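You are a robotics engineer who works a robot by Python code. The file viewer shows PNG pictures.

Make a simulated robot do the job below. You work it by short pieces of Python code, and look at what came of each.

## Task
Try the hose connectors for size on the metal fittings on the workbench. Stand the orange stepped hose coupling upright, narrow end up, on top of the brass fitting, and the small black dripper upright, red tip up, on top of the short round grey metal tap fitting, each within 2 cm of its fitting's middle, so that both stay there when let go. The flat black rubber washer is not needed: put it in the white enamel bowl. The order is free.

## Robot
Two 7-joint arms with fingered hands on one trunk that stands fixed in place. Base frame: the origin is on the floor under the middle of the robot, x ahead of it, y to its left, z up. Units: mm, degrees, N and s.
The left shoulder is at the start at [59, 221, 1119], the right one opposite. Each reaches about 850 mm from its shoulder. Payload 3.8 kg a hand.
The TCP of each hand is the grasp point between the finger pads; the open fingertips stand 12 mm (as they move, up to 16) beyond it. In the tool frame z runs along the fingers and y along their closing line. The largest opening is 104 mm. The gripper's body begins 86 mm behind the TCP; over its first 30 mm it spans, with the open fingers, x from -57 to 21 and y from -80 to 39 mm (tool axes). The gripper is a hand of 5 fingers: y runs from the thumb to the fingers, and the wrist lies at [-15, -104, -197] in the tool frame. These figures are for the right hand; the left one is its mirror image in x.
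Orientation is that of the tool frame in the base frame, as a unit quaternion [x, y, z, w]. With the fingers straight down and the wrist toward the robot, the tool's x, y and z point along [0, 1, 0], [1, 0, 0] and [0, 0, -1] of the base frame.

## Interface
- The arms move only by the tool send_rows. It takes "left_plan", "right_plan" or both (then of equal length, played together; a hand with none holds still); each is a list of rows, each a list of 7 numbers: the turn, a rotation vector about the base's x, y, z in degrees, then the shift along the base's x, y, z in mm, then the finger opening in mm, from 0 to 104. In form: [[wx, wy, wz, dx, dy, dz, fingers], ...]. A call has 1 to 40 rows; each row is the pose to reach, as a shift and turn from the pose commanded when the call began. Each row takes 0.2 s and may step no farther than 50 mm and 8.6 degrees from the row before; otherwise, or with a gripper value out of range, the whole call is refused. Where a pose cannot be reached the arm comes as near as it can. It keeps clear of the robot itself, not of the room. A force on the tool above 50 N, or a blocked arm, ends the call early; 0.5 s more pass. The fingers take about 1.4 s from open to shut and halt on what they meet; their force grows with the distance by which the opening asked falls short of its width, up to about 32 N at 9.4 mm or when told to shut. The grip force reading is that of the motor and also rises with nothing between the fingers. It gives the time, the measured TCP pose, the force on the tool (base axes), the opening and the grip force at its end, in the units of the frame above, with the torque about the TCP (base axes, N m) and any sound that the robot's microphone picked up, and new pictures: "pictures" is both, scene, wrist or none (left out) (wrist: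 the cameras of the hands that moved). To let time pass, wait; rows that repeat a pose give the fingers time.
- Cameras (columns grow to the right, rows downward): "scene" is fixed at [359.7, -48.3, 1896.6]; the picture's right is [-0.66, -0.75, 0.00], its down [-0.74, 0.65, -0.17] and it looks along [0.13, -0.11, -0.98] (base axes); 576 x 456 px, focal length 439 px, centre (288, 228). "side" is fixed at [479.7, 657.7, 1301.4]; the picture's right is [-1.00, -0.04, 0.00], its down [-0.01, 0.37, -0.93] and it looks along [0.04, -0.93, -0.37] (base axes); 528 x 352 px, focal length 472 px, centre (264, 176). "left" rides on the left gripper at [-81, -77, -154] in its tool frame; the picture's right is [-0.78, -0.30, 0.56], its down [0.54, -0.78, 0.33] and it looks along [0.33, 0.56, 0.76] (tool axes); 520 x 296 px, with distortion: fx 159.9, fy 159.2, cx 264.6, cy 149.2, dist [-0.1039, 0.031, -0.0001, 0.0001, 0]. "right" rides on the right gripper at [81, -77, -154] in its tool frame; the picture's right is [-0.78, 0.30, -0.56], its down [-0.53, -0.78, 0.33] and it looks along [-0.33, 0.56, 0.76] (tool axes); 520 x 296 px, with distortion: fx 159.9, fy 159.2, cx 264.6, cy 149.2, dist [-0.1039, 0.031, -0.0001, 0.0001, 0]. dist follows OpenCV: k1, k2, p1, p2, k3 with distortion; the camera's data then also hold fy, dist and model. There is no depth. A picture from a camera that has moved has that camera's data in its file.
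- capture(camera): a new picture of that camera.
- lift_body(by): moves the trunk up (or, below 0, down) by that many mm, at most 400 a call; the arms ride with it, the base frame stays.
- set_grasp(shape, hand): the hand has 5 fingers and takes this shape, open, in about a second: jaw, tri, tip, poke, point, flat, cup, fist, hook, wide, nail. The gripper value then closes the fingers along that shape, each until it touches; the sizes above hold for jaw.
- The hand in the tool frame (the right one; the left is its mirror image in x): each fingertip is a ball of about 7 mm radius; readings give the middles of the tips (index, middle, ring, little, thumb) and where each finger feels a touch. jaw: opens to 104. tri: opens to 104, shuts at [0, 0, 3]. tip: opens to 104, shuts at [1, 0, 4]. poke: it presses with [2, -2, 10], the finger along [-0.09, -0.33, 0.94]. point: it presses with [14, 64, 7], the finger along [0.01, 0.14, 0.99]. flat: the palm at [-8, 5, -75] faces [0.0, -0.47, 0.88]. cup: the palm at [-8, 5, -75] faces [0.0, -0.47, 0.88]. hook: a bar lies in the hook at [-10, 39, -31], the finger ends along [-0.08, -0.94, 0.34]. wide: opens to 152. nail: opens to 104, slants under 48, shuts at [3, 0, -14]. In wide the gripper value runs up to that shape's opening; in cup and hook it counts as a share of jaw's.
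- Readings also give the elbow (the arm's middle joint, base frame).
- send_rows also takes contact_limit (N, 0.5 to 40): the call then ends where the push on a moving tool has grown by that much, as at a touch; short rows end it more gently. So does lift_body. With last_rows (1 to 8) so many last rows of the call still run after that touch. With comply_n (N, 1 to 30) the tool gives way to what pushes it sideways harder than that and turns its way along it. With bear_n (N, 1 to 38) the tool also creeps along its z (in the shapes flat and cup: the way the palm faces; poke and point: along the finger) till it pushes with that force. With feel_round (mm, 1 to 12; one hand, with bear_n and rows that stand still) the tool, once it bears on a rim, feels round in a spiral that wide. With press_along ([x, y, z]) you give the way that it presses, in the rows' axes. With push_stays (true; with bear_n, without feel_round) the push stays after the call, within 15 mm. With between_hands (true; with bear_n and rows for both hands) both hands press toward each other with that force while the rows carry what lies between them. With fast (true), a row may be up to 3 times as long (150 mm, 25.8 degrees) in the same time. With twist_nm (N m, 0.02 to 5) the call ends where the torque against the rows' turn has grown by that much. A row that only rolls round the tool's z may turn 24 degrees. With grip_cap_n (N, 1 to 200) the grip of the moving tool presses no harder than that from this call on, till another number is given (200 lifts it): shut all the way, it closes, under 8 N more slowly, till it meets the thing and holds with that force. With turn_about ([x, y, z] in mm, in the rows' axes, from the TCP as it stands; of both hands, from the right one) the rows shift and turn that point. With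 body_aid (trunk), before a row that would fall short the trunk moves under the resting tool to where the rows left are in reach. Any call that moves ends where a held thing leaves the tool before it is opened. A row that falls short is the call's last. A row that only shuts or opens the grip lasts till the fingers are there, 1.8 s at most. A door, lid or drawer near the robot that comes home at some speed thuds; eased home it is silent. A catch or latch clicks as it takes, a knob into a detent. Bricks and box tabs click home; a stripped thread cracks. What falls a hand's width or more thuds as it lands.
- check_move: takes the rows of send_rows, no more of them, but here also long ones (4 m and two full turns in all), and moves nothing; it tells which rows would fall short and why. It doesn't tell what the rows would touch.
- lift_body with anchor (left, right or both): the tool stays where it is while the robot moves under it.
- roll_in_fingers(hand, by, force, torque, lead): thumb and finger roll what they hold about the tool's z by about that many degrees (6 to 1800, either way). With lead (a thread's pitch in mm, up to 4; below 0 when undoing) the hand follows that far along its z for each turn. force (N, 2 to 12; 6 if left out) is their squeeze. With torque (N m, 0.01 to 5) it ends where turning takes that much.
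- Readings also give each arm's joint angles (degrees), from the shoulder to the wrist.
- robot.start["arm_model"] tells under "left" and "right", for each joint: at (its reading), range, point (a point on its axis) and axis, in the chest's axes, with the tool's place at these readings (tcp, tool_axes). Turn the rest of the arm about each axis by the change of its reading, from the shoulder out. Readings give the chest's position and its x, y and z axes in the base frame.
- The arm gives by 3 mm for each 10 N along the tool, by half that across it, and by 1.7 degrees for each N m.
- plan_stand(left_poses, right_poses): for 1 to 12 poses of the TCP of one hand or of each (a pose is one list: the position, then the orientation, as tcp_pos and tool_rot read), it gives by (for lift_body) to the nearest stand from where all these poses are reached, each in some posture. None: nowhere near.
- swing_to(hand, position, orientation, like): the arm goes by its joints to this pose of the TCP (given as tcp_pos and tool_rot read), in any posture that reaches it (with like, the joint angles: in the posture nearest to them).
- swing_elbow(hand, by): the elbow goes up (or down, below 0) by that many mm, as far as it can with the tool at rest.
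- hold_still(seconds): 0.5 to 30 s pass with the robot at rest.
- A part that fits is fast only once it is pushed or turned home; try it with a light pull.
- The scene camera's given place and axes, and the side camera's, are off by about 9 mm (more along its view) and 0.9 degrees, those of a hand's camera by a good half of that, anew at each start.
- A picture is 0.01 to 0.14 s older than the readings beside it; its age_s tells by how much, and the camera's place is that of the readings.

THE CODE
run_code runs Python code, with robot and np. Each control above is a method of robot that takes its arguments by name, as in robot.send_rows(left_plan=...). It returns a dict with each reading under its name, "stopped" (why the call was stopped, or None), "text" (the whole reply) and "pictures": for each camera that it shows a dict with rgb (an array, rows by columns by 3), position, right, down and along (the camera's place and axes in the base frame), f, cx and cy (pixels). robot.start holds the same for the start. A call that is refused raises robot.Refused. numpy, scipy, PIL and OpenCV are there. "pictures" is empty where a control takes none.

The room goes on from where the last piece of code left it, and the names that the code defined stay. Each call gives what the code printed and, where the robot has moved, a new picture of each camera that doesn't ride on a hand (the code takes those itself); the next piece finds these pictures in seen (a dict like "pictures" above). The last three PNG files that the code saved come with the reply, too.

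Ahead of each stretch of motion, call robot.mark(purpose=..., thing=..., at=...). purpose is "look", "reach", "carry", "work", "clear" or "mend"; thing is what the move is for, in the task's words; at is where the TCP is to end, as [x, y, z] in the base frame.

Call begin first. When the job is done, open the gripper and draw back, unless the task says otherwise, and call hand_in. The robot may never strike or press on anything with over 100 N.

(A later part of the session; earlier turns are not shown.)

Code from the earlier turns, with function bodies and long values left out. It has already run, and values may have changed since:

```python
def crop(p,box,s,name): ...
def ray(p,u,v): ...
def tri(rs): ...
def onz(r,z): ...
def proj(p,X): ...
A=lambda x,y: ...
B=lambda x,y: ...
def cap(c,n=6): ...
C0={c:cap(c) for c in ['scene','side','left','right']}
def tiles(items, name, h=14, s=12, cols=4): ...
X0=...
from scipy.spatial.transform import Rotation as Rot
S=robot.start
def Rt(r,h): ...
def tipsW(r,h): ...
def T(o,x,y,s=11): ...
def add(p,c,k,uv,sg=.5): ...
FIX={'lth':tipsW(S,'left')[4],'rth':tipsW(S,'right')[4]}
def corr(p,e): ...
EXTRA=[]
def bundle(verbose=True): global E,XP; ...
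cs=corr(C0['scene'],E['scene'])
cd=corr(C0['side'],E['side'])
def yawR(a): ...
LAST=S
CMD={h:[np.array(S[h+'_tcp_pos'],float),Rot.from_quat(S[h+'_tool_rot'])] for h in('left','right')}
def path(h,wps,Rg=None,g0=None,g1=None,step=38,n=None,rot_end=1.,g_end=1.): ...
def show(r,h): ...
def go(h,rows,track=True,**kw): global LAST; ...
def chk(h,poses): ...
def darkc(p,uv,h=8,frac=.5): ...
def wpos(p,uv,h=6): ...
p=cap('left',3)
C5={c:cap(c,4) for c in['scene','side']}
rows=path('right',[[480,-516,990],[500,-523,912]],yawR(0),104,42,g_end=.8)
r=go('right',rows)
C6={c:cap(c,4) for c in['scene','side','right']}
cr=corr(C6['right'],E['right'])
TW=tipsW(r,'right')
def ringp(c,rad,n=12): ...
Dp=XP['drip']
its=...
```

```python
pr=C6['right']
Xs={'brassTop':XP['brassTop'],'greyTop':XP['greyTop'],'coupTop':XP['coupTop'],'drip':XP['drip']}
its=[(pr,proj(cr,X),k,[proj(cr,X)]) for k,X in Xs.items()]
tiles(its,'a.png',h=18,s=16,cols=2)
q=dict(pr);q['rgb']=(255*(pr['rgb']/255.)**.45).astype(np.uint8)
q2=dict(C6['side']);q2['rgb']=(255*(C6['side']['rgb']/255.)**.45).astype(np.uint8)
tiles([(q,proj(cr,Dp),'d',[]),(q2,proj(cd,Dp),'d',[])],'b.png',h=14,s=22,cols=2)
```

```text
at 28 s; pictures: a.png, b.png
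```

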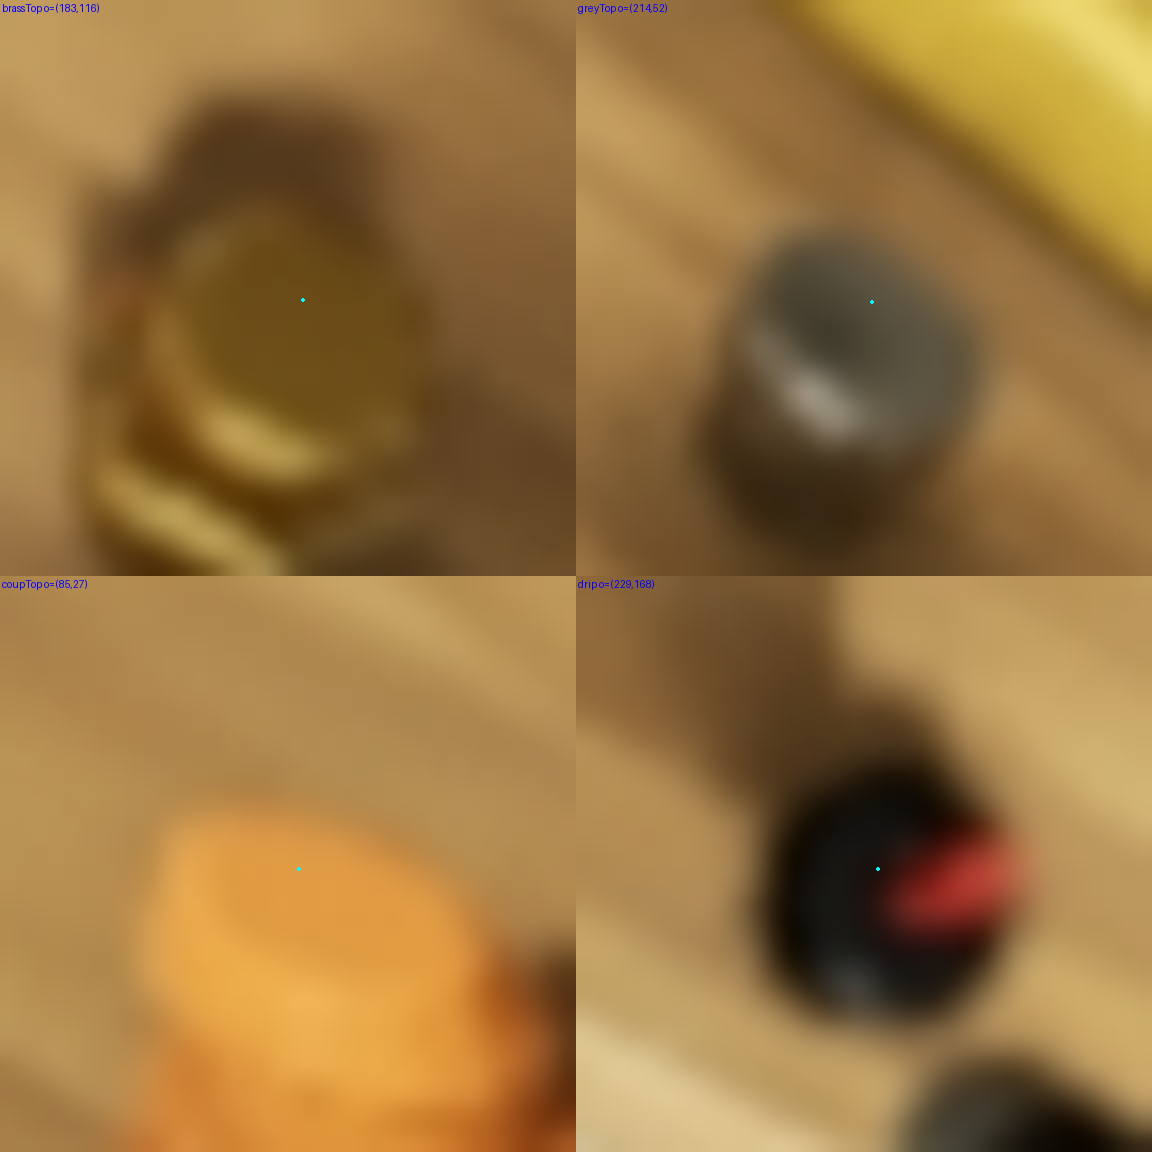

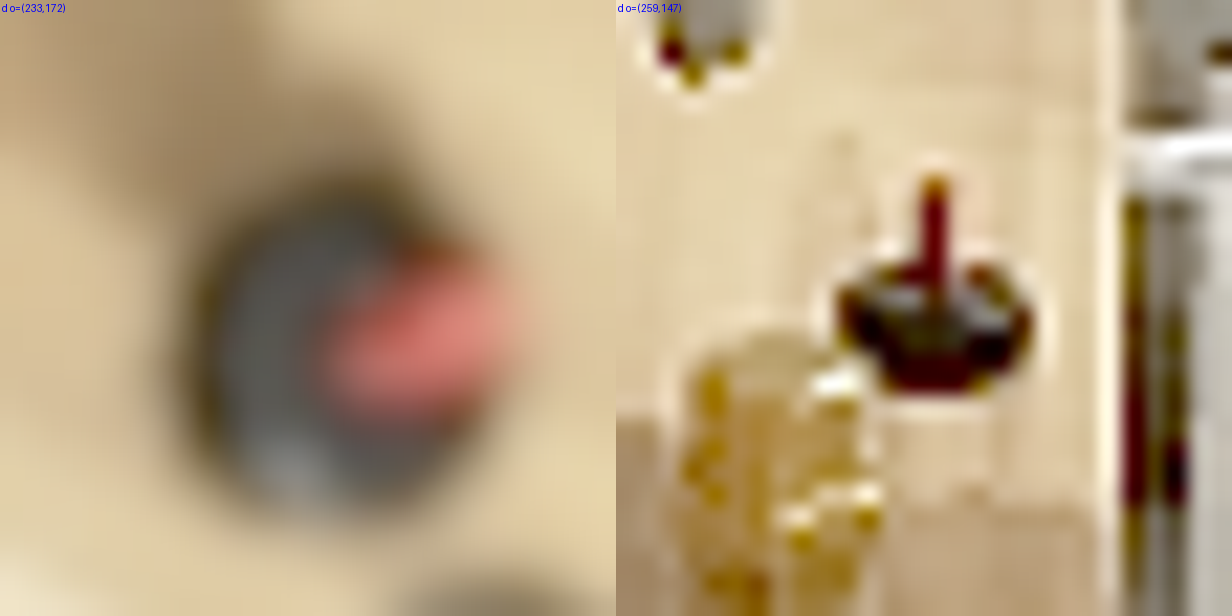

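```python
add(pr,'right','brassTop',T((183,116),295,328,16),.6)
add(pr,'right','greyTop',T((214,52),868-576,332,16),.6)
add(pr,'right','coupTop',T((85,27),325,900-576,16),1.0)
add(pr,'right','drip',T((229,168),888-576,895-576,16),.5)
add(pr,'right','dripTip',T((229,168),990-576,868-576,16),.8)
add(pr,'right','red',(259.3,49.3),.6);add(pr,'right','obat',(166.3,43),1.)
FIX['ri']=TW[0];FIX['rm']=TW[1];FIX['rt']=TW[4]
add(pr,'right','ri',T((213,144),460,142,9),1.);add(pr,'right','rm',T((213,144),555,202,9),1.);add(pr,'right','rt',T((213,144),380,538,9),1.5)
add(C6['side'],'side','rt',T((233,116),470,280,9),.6);add(C6['side'],'side','ri',T((233,116),272,286,9),.6)
EXTRA.append(lambda X:[(X['washer'][2]-863.3)/.7])
bundle()
cs=corr(C0['scene'],E['scene']);cd=corr(C0['side'],E['side'])
```

```text
scene [ 1.18  0.38 14.23  0.18  0.42 -0.26]
side [ 2.8  -0.57 -3.74 -0.   -0.06  0.06]
left [ 3.72 -0.24 -0.03 -0.22  0.1  -0.03]
right [ 0.12 -4.43 -0.61 -0.46  0.25  0.27]
brassTop [ 515.8 -434.6  894.5] [1.  1.1 1.6]
coupTop [ 538.6 -308.8  902.6] [1.  1.2 1.2]
drip [ 499.6 -525.3  866. ] [0.8 1.1 1.2]
dripTip [ 499.2 -525.4  884.3] [1.1 1.6 2.1]
green [ 625.1 -197.9  874.1] [1.4 1.5 1.1]
greyTop [ 654.3 -415.6  882.9] [1.4 1.3 1.4]
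obat [ 625.6 -317.4  874. ] [1.3 1.3 1.2]
red [ 746.2 -428.3  896.3] [2.1 1.4 1.8]
washer [ 490.8 -181.9  863.4] [1.  1.2 0.6]
[]
at 28 s; pictures: none, as the robot has not moved
```

```python
robot.mark(purpose='reach',thing='small black dripper',at=[499,-525.5,872])
rows=path('right',[[499,-525.5,878]],None,42,35,step=14)
r=go('right',rows)
r=go('right',[[0,0,0,0,0,-z,35] for z in(2,4,5.5,7)],contact_limit=1.5)
def look(X,rad=11.5,name='a.png',h=30,s=12,r=None):
    C={c:cap(c,3) for c in['side','right']};cr=corr(C['right'],E['right']);TW=tipsW(LAST,'right')
    its=[(C[c],proj(q,X),c,[proj(q,x) for x in ringp(X,rad)]+[proj(q,TW[i]) for i in(0,1,4)]) for c,q in(('side',cd),('right',cr))]
    tiles(its,name,h=h,s=s,cols=2);return C
C7=look(XP['drip'])
```

```text
t: 29.5
left_tcp_pos: [397.3, 190.8, 1009.8]
left_tool_rot: [0.925, 0.381, 0.001, 0.0]
left_force: [0.7, 0.7, 0.0]
left_moment: [-0.02, -0.01, 0.0]
left_gripper_width: 32.6
left_grasp_force: 0.0
left_shape: nail
left_fingertips: [[-1.4, 23.1, -13.5], [9.6, -4.1, -47.4], [25.2, -7.2, -54.5], [35.5, -7.6, -61.8], [-2.4, -24.3, -15.2]]
left_joint angles: [109.6, 84.2, -84.1, 134.8, 97.6, -63.8, 7.2]
left_elbow: [113.1, 507.9, 1141.5]
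right_tcp_pos: [498.6, -526.1, 878.4]
right_tool_rot: [0.708, 0.706, -0.001, -0.002]
right_force: [-0.1, -0.9, 0.5]
right_moment: [-0.01, 0.0, 0.01]
right_gripper_width: 36.2
right_grasp_force: 0.1
right_shape: tri
right_fingertips: [[8.0, 24.8, 3.5], [-8.3, 25.1, 2.7], [-25.5, -7.3, -54.7], [-36.0, -7.9, -61.6], [-0.2, -24.7, 2.5]]
right_joint angles: [9.7, 58.7, 20.0, 93.9, 62.7, -72.6, -7.1]
right_elbow: [83.5, -477.4, 981.7]
right joints allow a turn about the tool's z of: [180.0, -90.0]
trunk travel left (down, up): [-206.0, 251.0]
chest position: [17.4, -0.6, 1133.9]
chest axes: [[0.9865, 0.0, -0.1638], [0.0, 1.0, 0.0001], [0.1638, -0.0001, 0.9865]]
t: 30.6
left_tcp_pos: [397.2, 190.9, 1009.8]
left_tool_rot: [0.924, 0.382, 0.001, -0.001]
left_force: [0.3, 0.2, -0.8]
left_moment: [0.01, -0.01, 0.01]
left_gripper_width: 32.6
left_grasp_force: 0.0
left_shape: nail
left_fingertips: [[-1.4, 23.1, -13.5], [9.6, -4.1, -47.4], [25.2, -7.2, -54.5], [35.5, -7.6, -61.8], [-2.4, -24.3, -15.2]]
left_joint angles: [109.6, 84.2, -84.1, 134.8, 97.6, -63.8, 7.2]
left_elbow: [113.1, 507.9, 1141.5]
right_tcp_pos: [500.1, -524.3, 872.2]
right_tool_rot: [0.708, 0.706, 0.0, -0.001]
right_force: [0.4, 0.1, -0.8]
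right_moment: [-0.01, 0.01, -0.01]
right_gripper_width: 36.3
right_grasp_force: 0.1
right_shape: tri
right_fingertips: [[8.0, 24.8, 3.5], [-8.3, 25.1, 2.7], [-25.5, -7.3, -54.7], [-36.0, -7.9, -61.6], [-0.2, -24.7, 2.5]]
right_joint angles: [9.4, 58.2, 19.6, 93.6, 62.3, -71.8, -7.5]
right_elbow: [85.4, -475.1, 982.4]
right joints allow a turn about the tool's z of: [100.0, -90.0]
trunk travel left (down, up): [-206.0, 251.0]
chest position: [17.3, -0.6, 1133.9]
chest axes: [[0.9865, 0.0, -0.1637], [0.0, 1.0, 0.0001], [0.1637, -0.0001, 0.9865]]
at 31 s; pictures: scene, side, a.png
```

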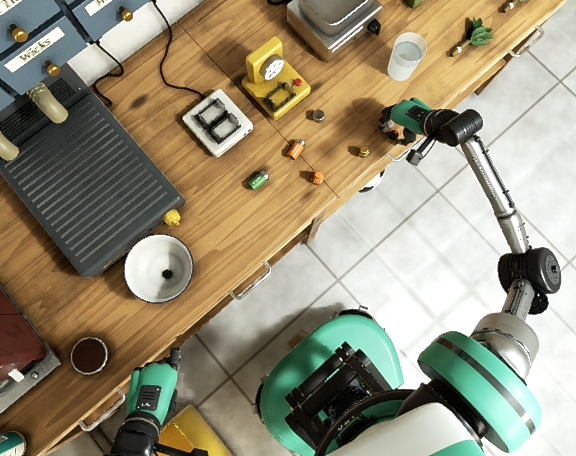

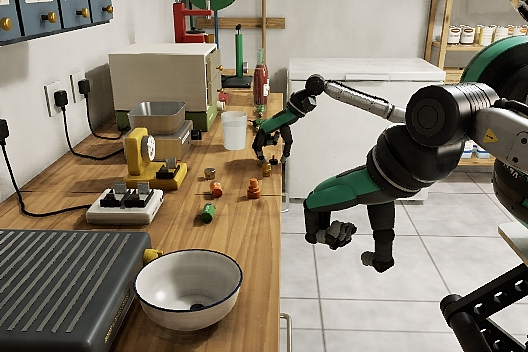

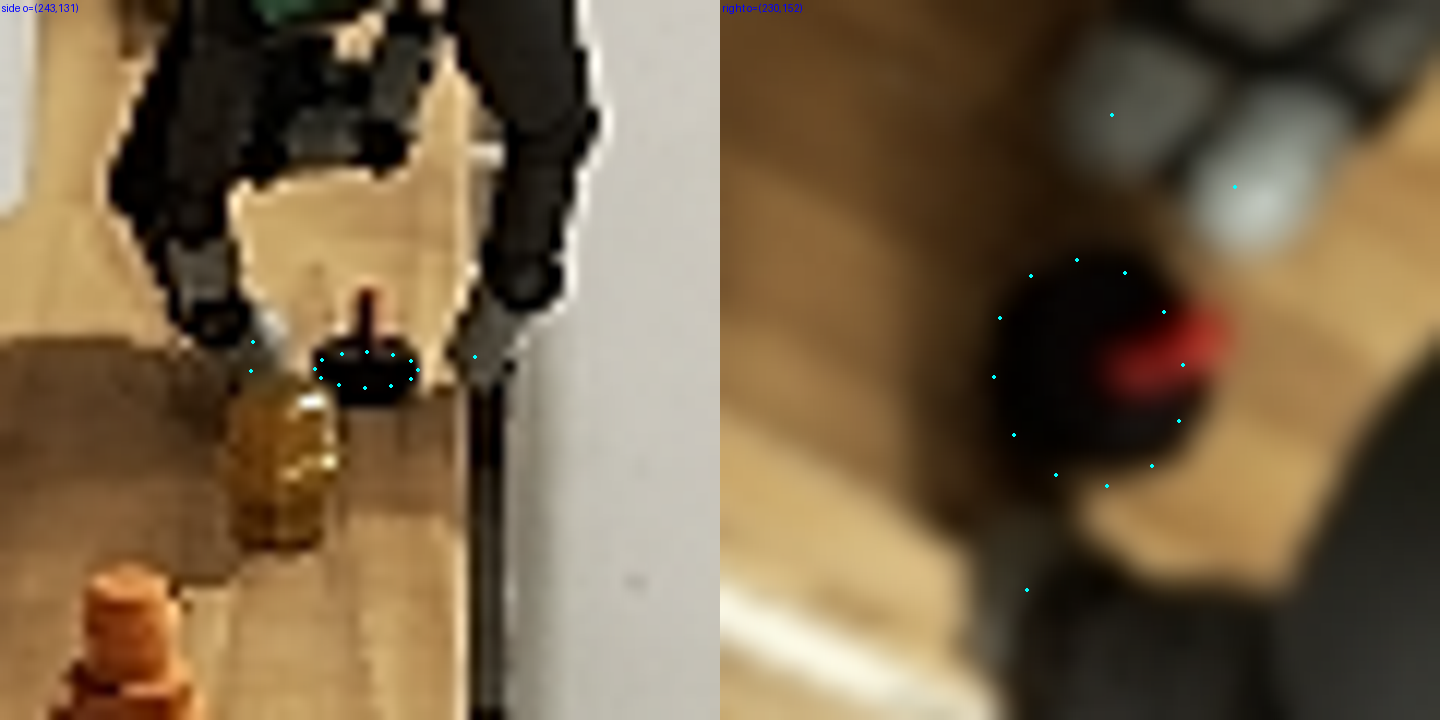

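```python
def brief(r,h='right'):
    return {k:v for k,v in r.items() if k.startswith(h) and 'joint' not in k and 'elbow' not in k or k in('stopped','t','sound')}
def go(h,rows,**kw):
    global LAST
    r=robot.send_rows(**{h+'_plan':rows},**kw);LAST=r
    if r['stopped'] is None and 'bear_n' not in kw:
        CMD[h]=[CMD[h][0]+np.array(rows[-1][3:6]),Rot.from_rotvec(rows[-1][:3],degrees=True)*CMD[h][1]]
    else:
        CMD[h]=[np.array(r[h+'_tcp_pos'],float),Rot.from_rotvec(rows[-1][:3],degrees=True)*CMD[h][1]]
    o='left' if h=='right' else 'right'
    print('\n'.join(l for l in r['text'].split('\n') if not l.startswith((o+'_','chest','trunk'))));print('cmd',CMD[h][0].round(1));return r
r=go('right',[[0,0,0,-.5,-1.2,-1.5,35]],contact_limit=1.5)
r=go('right',[[0,0,0,0,0,0,0]]*3,grip_cap_n=4)
C8=look(XP['drip'])
```

```text
t: 31.5
right_tcp_pos: [498.9, -525.2, 872.8]
right_tool_rot: [0.708, 0.706, 0.0, -0.001]
right_force: [-0.3, -0.4, 0.4]
right_moment: [0.01, -0.04, -0.03]
right_gripper_width: 36.3
right_grasp_force: 0.1
right_shape: tri
right_fingertips: [[8.0, 24.8, 3.5], [-8.3, 25.1, 2.7], [-25.5, -7.3, -54.7], [-36.0, -7.9, -61.6], [-0.2, -24.7, 2.5]]
right_touch: [[13.2, 26.5, 12.0], -, -, -, -]
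right_joint angles: [9.3, 58.1, 19.7, 93.5, 62.4, -71.7, -7.6]
right_elbow: [81.8, -474.4, 982.7]
right joints allow a turn about the tool's z of: [100.0, -90.0]
stopped in row 1 (right hand): the force on the tool changed by as much as was asked; the commanded pose now lies on the row's line, as far along as the tool got
cmd [ 498.9 -525.2  872.8]
t: 33.2
right_tcp_pos: [497.1, -524.6, 872.7]
right_tool_rot: [0.708, 0.706, 0.0, -0.001]
right_force: [1.4, 0.9, 1.8]
right_mean force: [0.21, 0.21, 1.19]
right_moment: [0.03, -0.02, 0.02]
right_gripper_width: 17.3
right_grasp_force: 3.4
right_shape: tri
right_fingertips: [[9.2, 13.1, 4.7], [-7.5, 16.4, 4.2], [-25.3, -7.2, -59.5], [-35.7, -8.3, -65.0], [0.0, -17.5, 3.2]]
right_touch: [[5.0, 11.8, 7.5], [-6.8, 10.2, 4.0], -, -, [-1.4, -12.2, 3.4]]
right_joint angles: [9.1, 58.1, 19.8, 93.7, 62.3, -71.8, -7.5]
right_elbow: [81.8, -474.4, 982.7]
right joints allow a turn about the tool's z of: [100.0, -90.0]
cmd [ 498.9 -525.2  872.8]
at 33 s; pictures: scene, side, a.png
```

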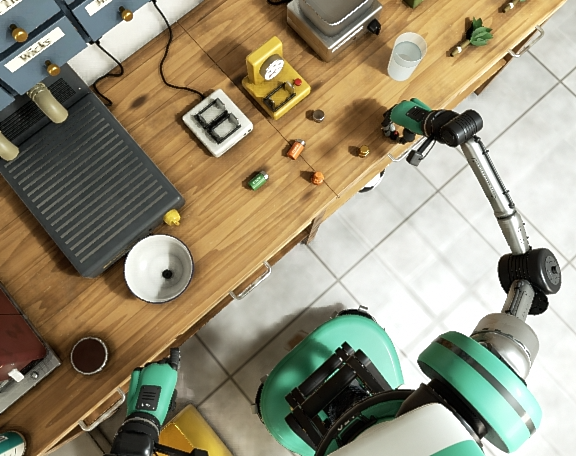

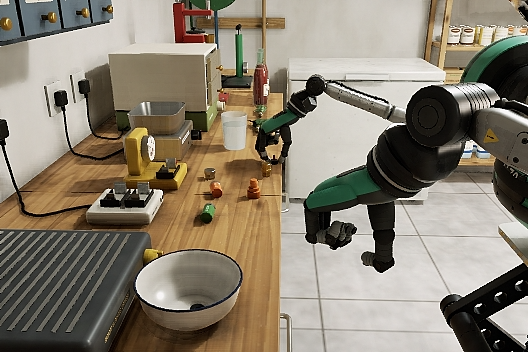

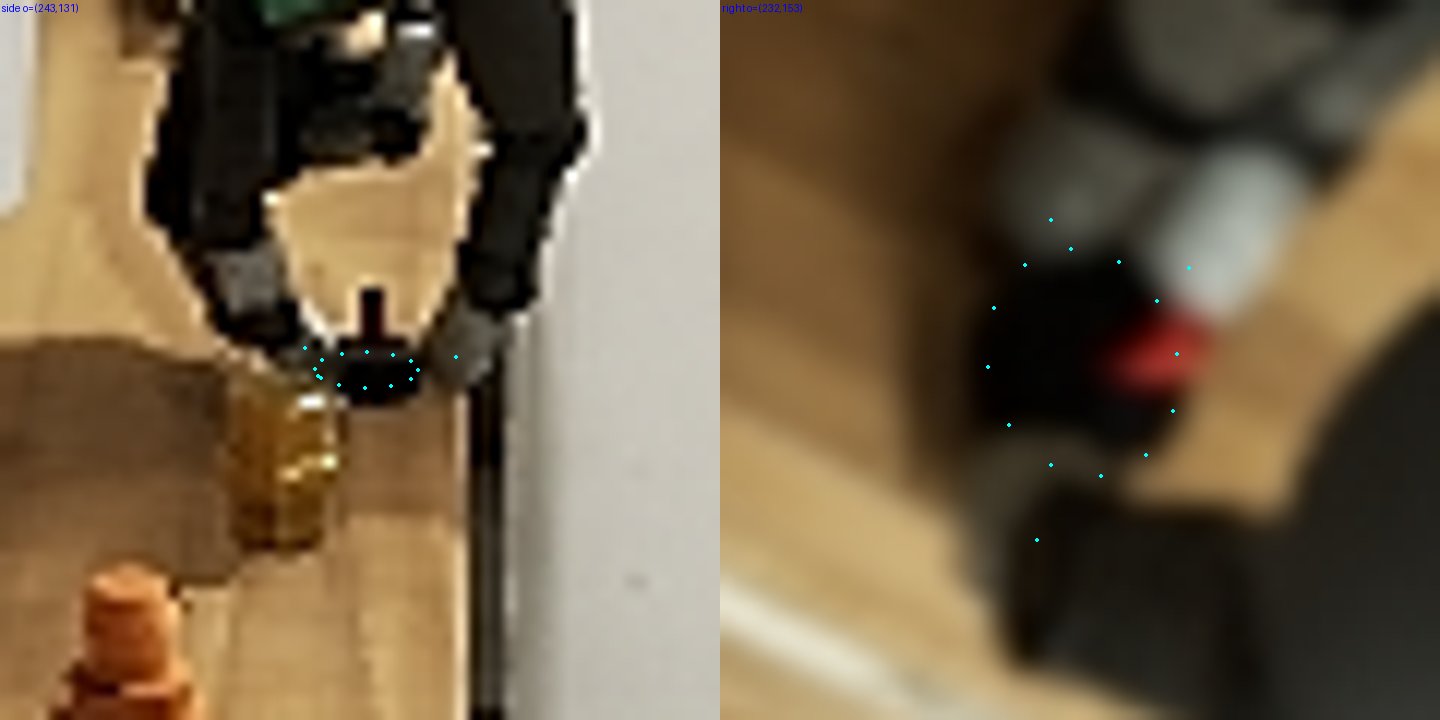

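```python
robot.mark(purpose='carry',thing='small black dripper',at=[654,-416,895])
G=XP['greyTop']
lift=[[0,0,0,0,0,z,0] for z in(3,10,19)]
p0=CMD['right'][0].copy();CMD['right'][0]=p0+[0,0,19]
rows=path('right',[[512,-516,918],[580,-468,936],[640,-426,930],[G[0],G[1],912]],None,0,0,step=30)
CMD['right'][0]=p0
rows=lift+[[*q[:5],q[5]+19,0] for q in rows]
print(len(rows),robot.check_move(right_plan=rows)['text'])
r=go('right',rows)
C9=look(G,13,h=36,s=10);r9=r
```

```text
14 every row is in reach
right fingertips at the last pose, as now bent (base frame): [[668.0, -407.0, 908.0], [670.0, -424.0, 908.0], [647.0, -441.0, 972.0], [646.0, -452.0, 978.0], [636.0, -416.0, 909.0]]
t: 36.4
right_tcp_pos: [654.0, -417.0, 910.0]
right_tool_rot: [0.708, 0.706, -0.001, -0.002]
right_force: [0.1, -1.0, -0.2]
right_moment: [0.01, -0.02, -0.01]
right_gripper_width: 19.2
right_grasp_force: 2.7
right_shape: tri
right_fingertips: [[9.0, 12.9, 3.6], [-8.4, 14.6, 3.2], [-25.3, -7.2, -59.5], [-36.3, -7.0, -65.8], [0.0, -17.5, 3.2]]
right_touch: [[4.9, 8.8, 4.2], [-8.3, 10.3, 3.4], -, -, [-0.9, -11.8, 3.1]]
right_joint angles: [57.8, 43.8, -19.5, 72.3, 46.8, -75.3, 1.2]
right_elbow: [238.1, -413.6, 1003.0]
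right joints allow a turn about the tool's z of: [100.0, -50.0]
cmd [ 654.3 -415.6  912. ]
at 36 s; pictures: scene, side, a.png
```

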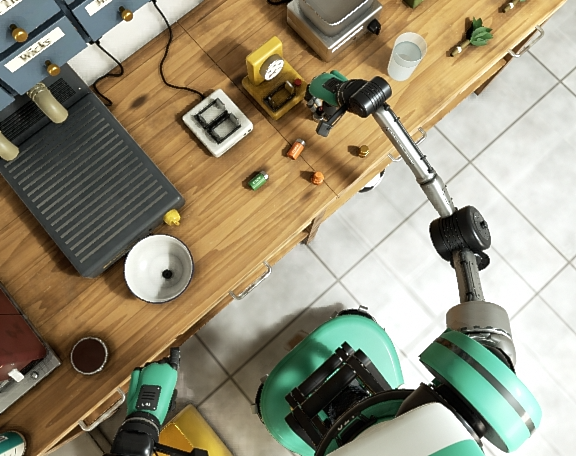

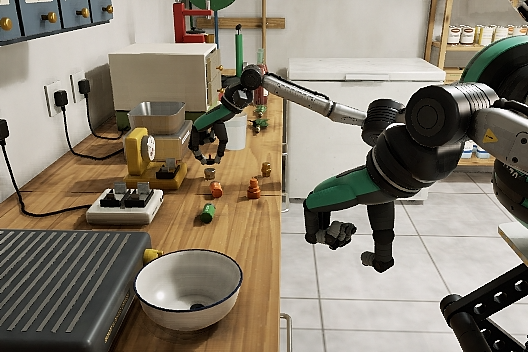

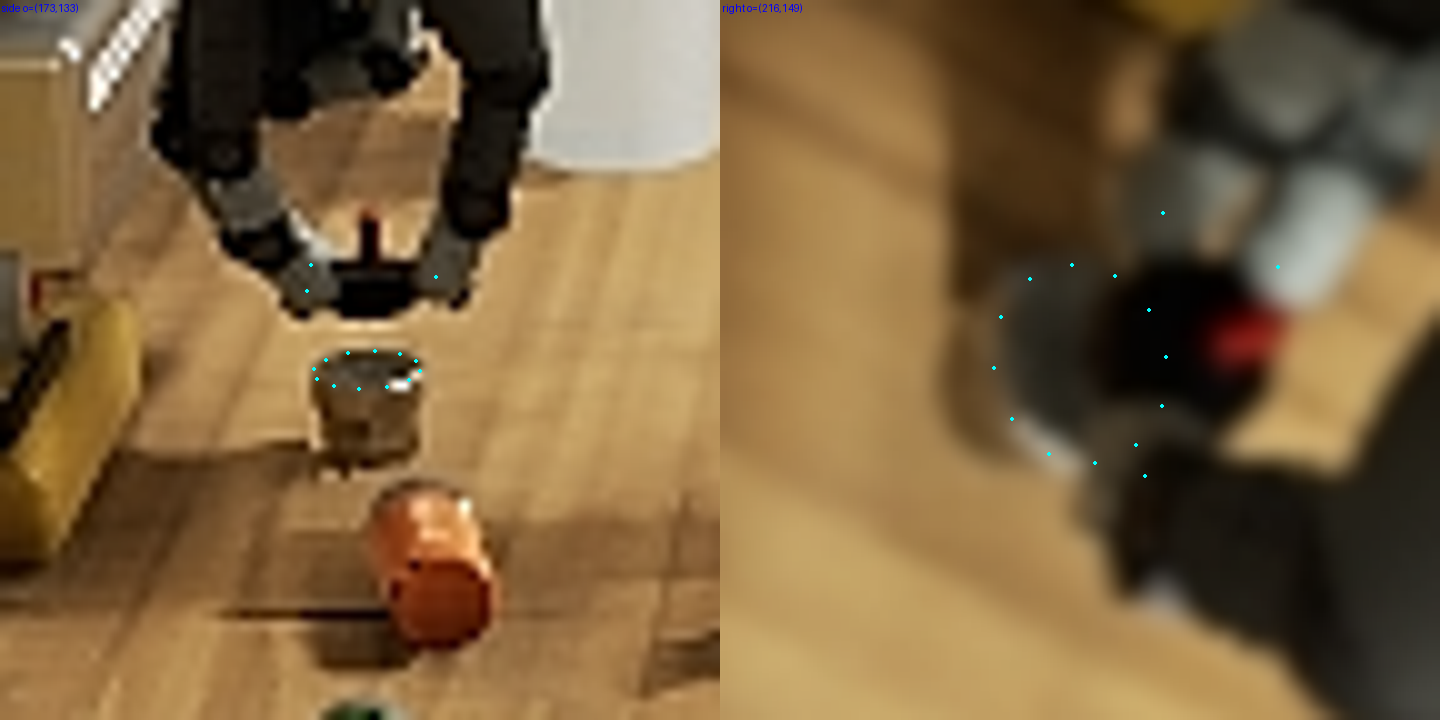

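```python
r=go('right',[[0,0,0,.5,.8,-z,0] for z in(5,10,13,15,16.5,18,19.5,21)],contact_limit=1.5)
C10=look(G,13,h=36,s=10)
```

```text
t: 38.5
right_tcp_pos: [654.4, -415.0, 894.1]
right_tool_rot: [0.708, 0.706, 0.0, -0.001]
right_force: [-0.8, -0.7, 0.2]
right_moment: [-0.01, -0.04, 0.01]
right_gripper_width: 18.4
right_grasp_force: 3.9
right_shape: tri
right_fingertips: [[9.0, 12.9, 3.6], [-9.7, 15.8, 3.6], [-25.0, -5.4, -61.4], [-37.3, -7.3, -67.6], [0.0, -17.5, 3.2]]
right_touch: [[4.4, 8.2, 4.0], [-8.3, 10.8, 3.0], -, -, [-1.5, -11.5, 2.7]]
right_joint angles: [56.1, 43.4, -19.6, 71.9, 46.4, -73.3, 1.1]
right_elbow: [234.8, -412.9, 997.3]
right joints allow a turn about the tool's z of: [100.0, -50.0]
stopped in row 8 (right hand): the force on the tool changed by as much as was asked; the commanded pose now lies on the row's line, as far along as the tool got
cmd [ 654.4 -415.   894.1]
at 39 s; pictures: scene, side, a.png
```

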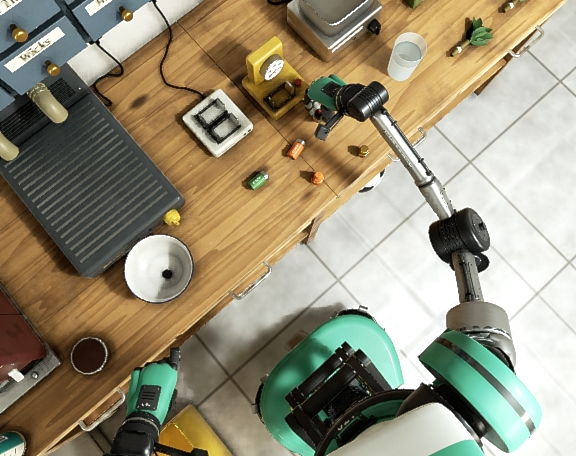

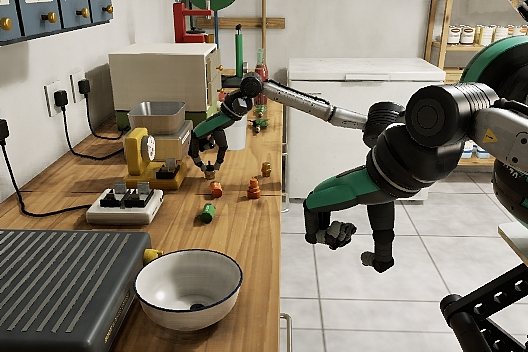

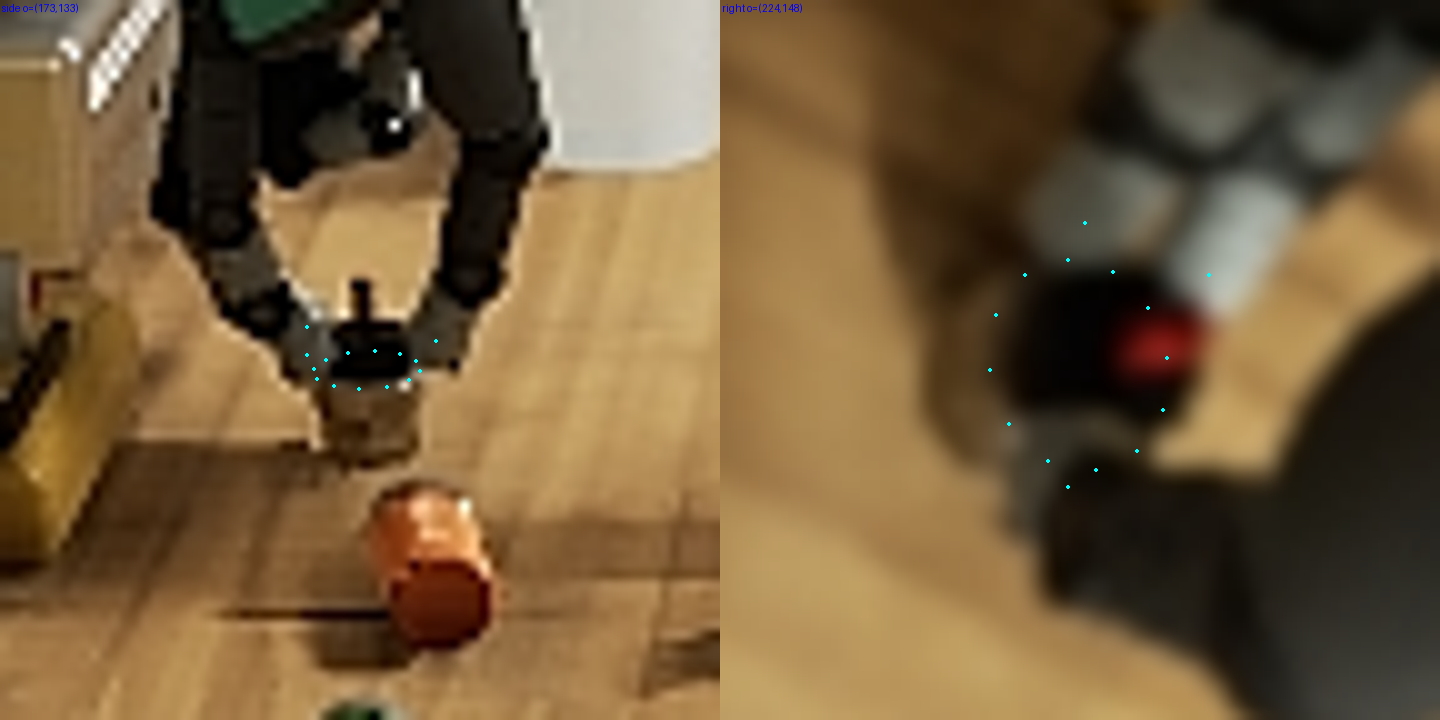

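```python
robot.mark(purpose='clear',thing='small black dripper',at=[650,-412,935])
r=go('right',[[0,0,0,0,0,0,g] for g in(24,32,40)])
C11=look(G,13,h=36,s=10)
```

```text
t: 40.2
right_tcp_pos: [654.4, -415.2, 893.8]
right_tool_rot: [0.708, 0.706, 0.0, -0.001]
right_force: [0.1, 0.5, -0.3]
right_mean force: [-0.14, 0.01, -0.04]
right_moment: [0.01, -0.03, 0.03]
right_gripper_width: 40.3
right_grasp_force: 0.0
right_shape: tri
right_fingertips: [[9.1, 26.2, 4.3], [-7.9, 26.5, 3.7], [-25.8, -7.2, -56.2], [-36.3, -8.9, -61.4], [-1.1, -27.8, 3.0]]
right_joint angles: [56.1, 43.4, -19.6, 71.9, 46.4, -73.3, 1.1]
right_elbow: [234.8, -412.9, 997.3]
right joints allow a turn about the tool's z of: [100.0, -50.0]
cmd [ 654.4 -415.   894.1]
at 40 s; pictures: scene, side, a.png
```

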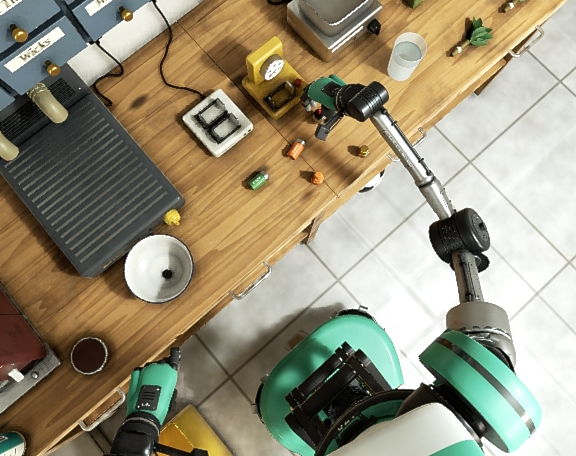

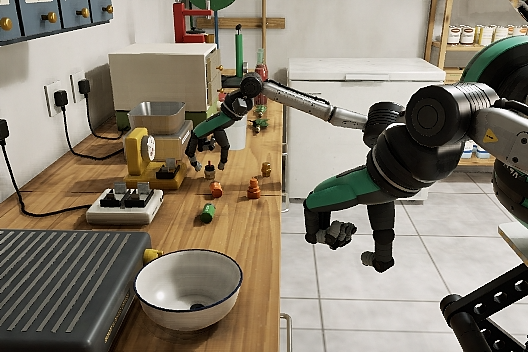

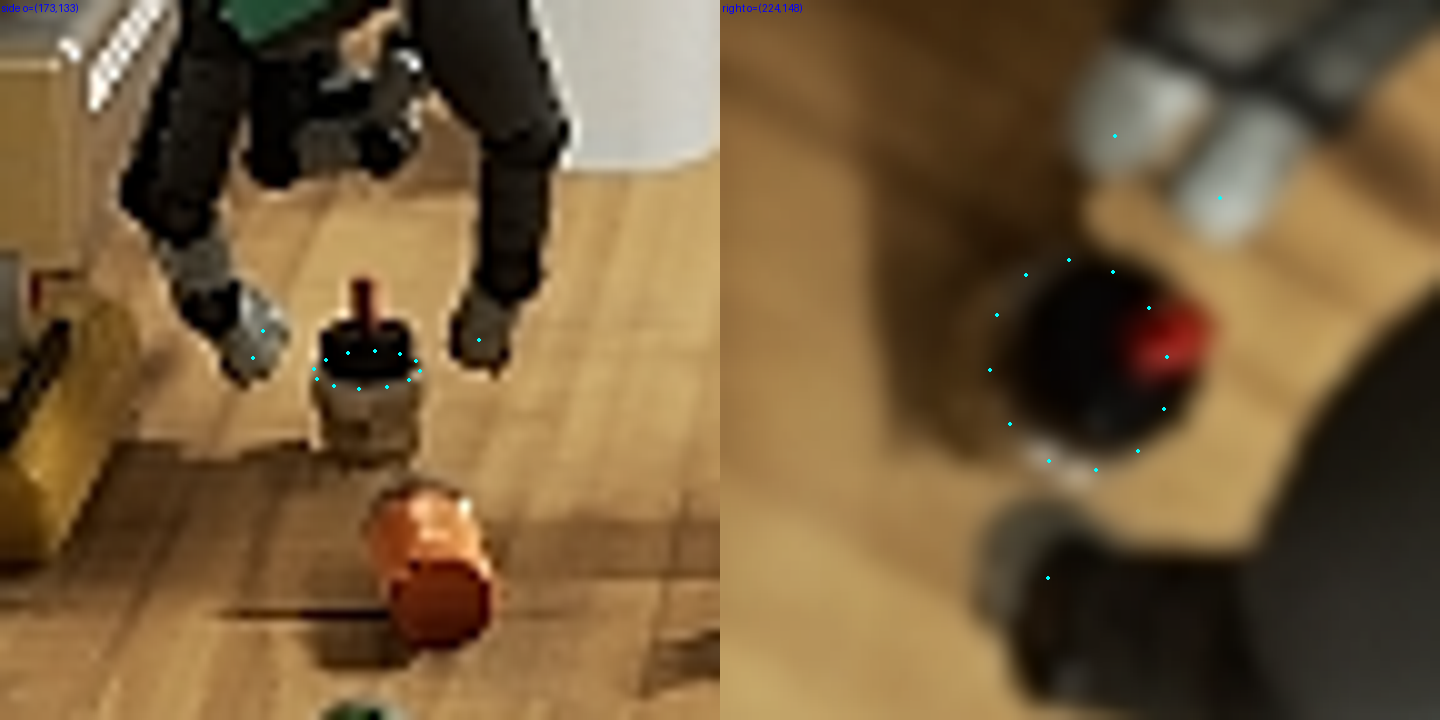

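```python
r=None
Cp=XP['coupTop']
lift=[[0,0,0,0,0,z,g] for z,g in((6,41),(18,43),(33,45))]
p0=CMD['right'][0].copy();CMD['right'][0]=p0+[0,0,33]
rows=path('right',[[640,-402,948],[570,-338,950],[Cp[0]-1,Cp[1]-.3,922]],None,45,48,step=32)
CMD['right'][0]=p0
rows=lift+[[*q[:5],q[5]+33,q[6]] for q in rows]
print(len(rows),robot.check_move(right_plan=rows)['text'])
robot.mark(purpose='reach',thing='orange stepped hose coupling',at=[538,-309,875])
r=go('right',rows)
C12=look(Cp,8.5,h=36,s=10);r12=r
crop(C12['side'],(185,130,305,230),8,'b.png')
```

```text
11 every row is in reach
right fingertips at the last pose, as now bent (base frame): [[565.0, -300.0, 918.0], [565.0, -317.0, 918.0], [531.0, -334.0, 978.0], [530.0, -345.0, 984.0], [510.0, -311.0, 919.0]]
t: 42.7
right_tcp_pos: [538.4, -308.5, 921.7]
right_tool_rot: [0.708, 0.706, 0.001, 0.0]
right_force: [-0.3, -0.1, 0.3]
right_moment: [-0.03, -0.04, -0.02]
right_gripper_width: 47.5
right_grasp_force: 0.2
right_shape: tri
right_fingertips: [[8.6, 29.8, 4.5], [-8.7, 31.4, 3.9], [-25.8, -7.2, -56.2], [-36.3, -8.9, -61.4], [0.2, -32.3, 2.9]]
right_joint angles: [36.0, 51.7, -12.6, 113.5, 45.6, -85.8, 26.0]
right_elbow: [163.8, -445.1, 974.0]
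right joints allow a turn about the tool's z of: [150.0, -190.0]
cmd [ 537.6 -309.1  922. ]
at 43 s; pictures: scene, side, a.png, b.png
```

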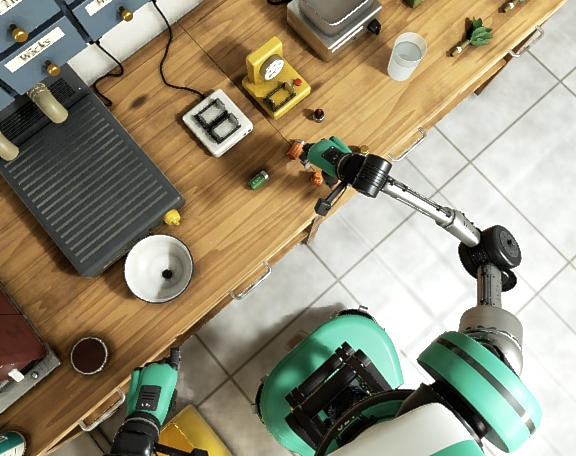

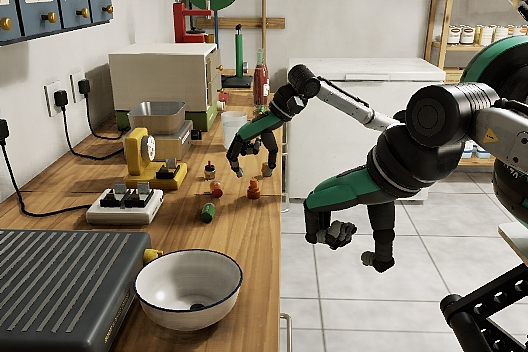

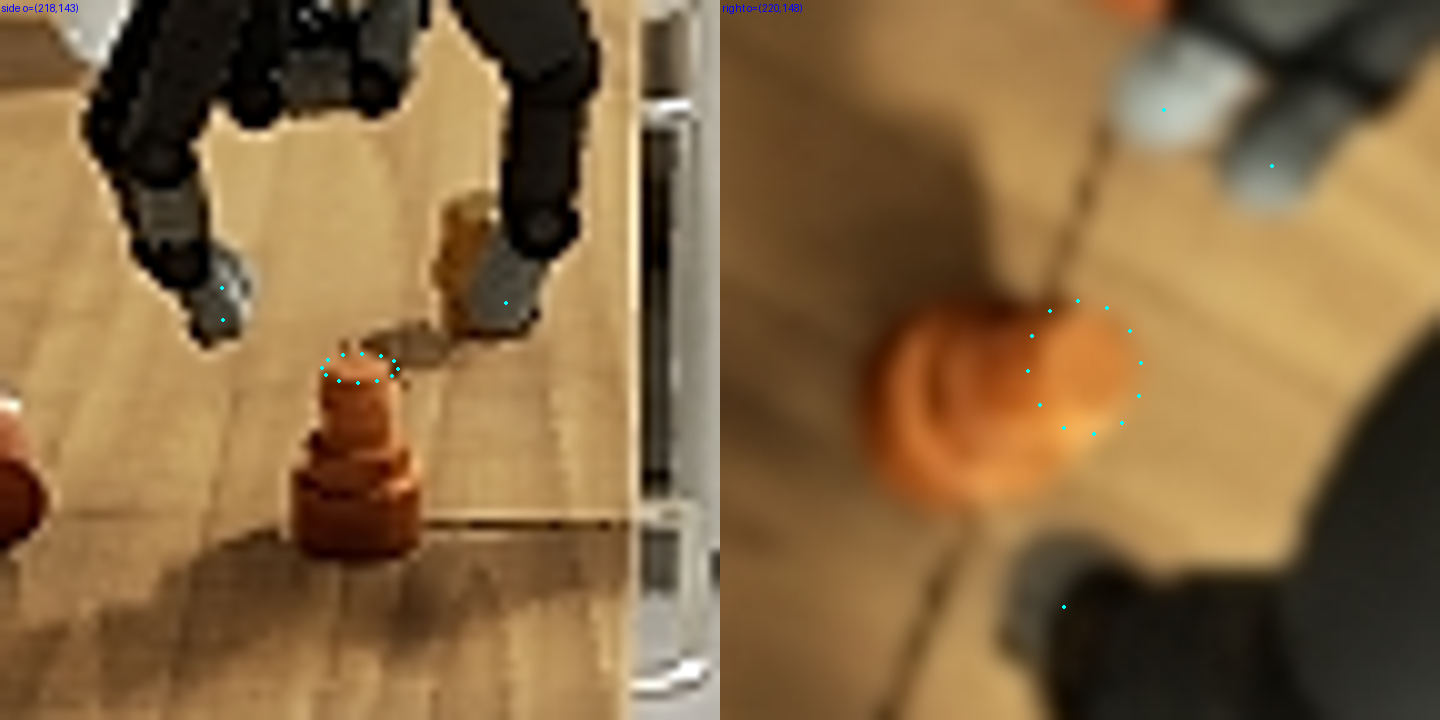

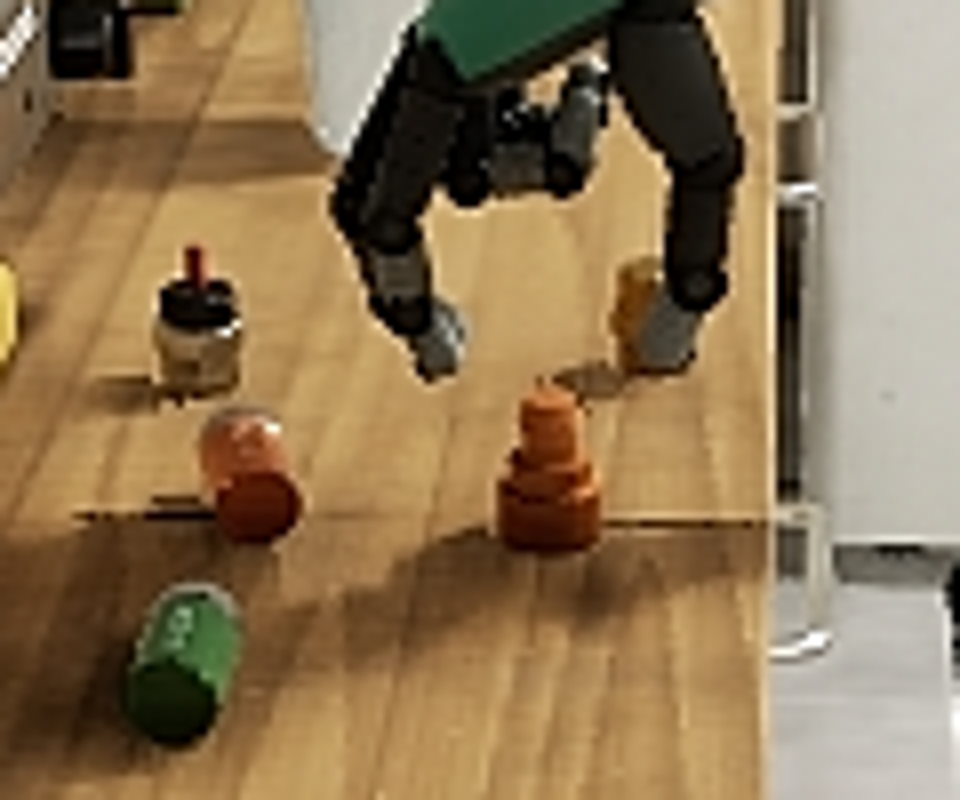

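```python
rows=path('right',[[538.8,-308.8,874.8]],None,48,43,step=14)
r=go('right',rows)
C13=look([Cp[0],Cp[1],876],14.5,name='b.png',h=36,s=10)
if r['stopped'] is None and 'right_touch' not in r:
    r=go('right',[[0,0,0,0,0,0,0]]*3,grip_cap_n=5)
    C14=look([Cp[0],Cp[1],876],14.5,h=36,s=10)
```

```text
t: 44.1
right_tcp_pos: [538.9, -308.7, 873.8]
right_tool_rot: [0.708, 0.706, -0.001, -0.002]
right_force: [-0.2, 0.5, 0.2]
right_moment: [0.01, 0.03, 0.01]
right_gripper_width: 44.2
right_grasp_force: 0.1
right_shape: tri
right_fingertips: [[9.3, 28.8, 3.4], [-9.6, 29.0, 3.5], [-25.8, -7.2, -56.2], [-36.9, -8.1, -61.6], [-0.2, -29.6, 2.6]]
right_joint angles: [29.7, 51.2, -13.1, 112.4, 42.4, -79.3, 25.9]
right_elbow: [149.0, -445.3, 958.1]
right joints allow a turn about the tool's z of: [60.0, -190.0]
cmd [ 538.8 -308.8  874.8]
t: 46.0
right_tcp_pos: [538.9, -308.4, 873.9]
right_tool_rot: [0.708, 0.706, 0.0, -0.001]
right_force: [-0.2, -1.2, 0.0]
right_mean force: [0.12, 0.05, 0.18]
right_moment: [-0.02, 0.0, 0.01]
right_gripper_width: 23.0
right_grasp_force: 3.6
right_shape: tri
right_fingertips: [[9.1, 17.6, 4.0], [-7.8, 19.1, 4.2], [-25.3, -7.6, -60.0], [-35.2, -8.4, -66.3], [0.0, -21.5, 2.8]]
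right_touch: [[5.4, 13.0, 4.2], [-7.0, 13.6, 4.3], -, -, [0.5, -15.4, 3.1]]
right_joint angles: [29.7, 51.2, -13.2, 112.4, 42.3, -79.3, 25.9]
right_elbow: [149.0, -445.3, 958.1]
right joints allow a turn about the tool's z of: [60.0, -190.0]
cmd [ 538.8 -308.8  874.8]
at 46 s; pictures: scene, side, b.png, a.png
```

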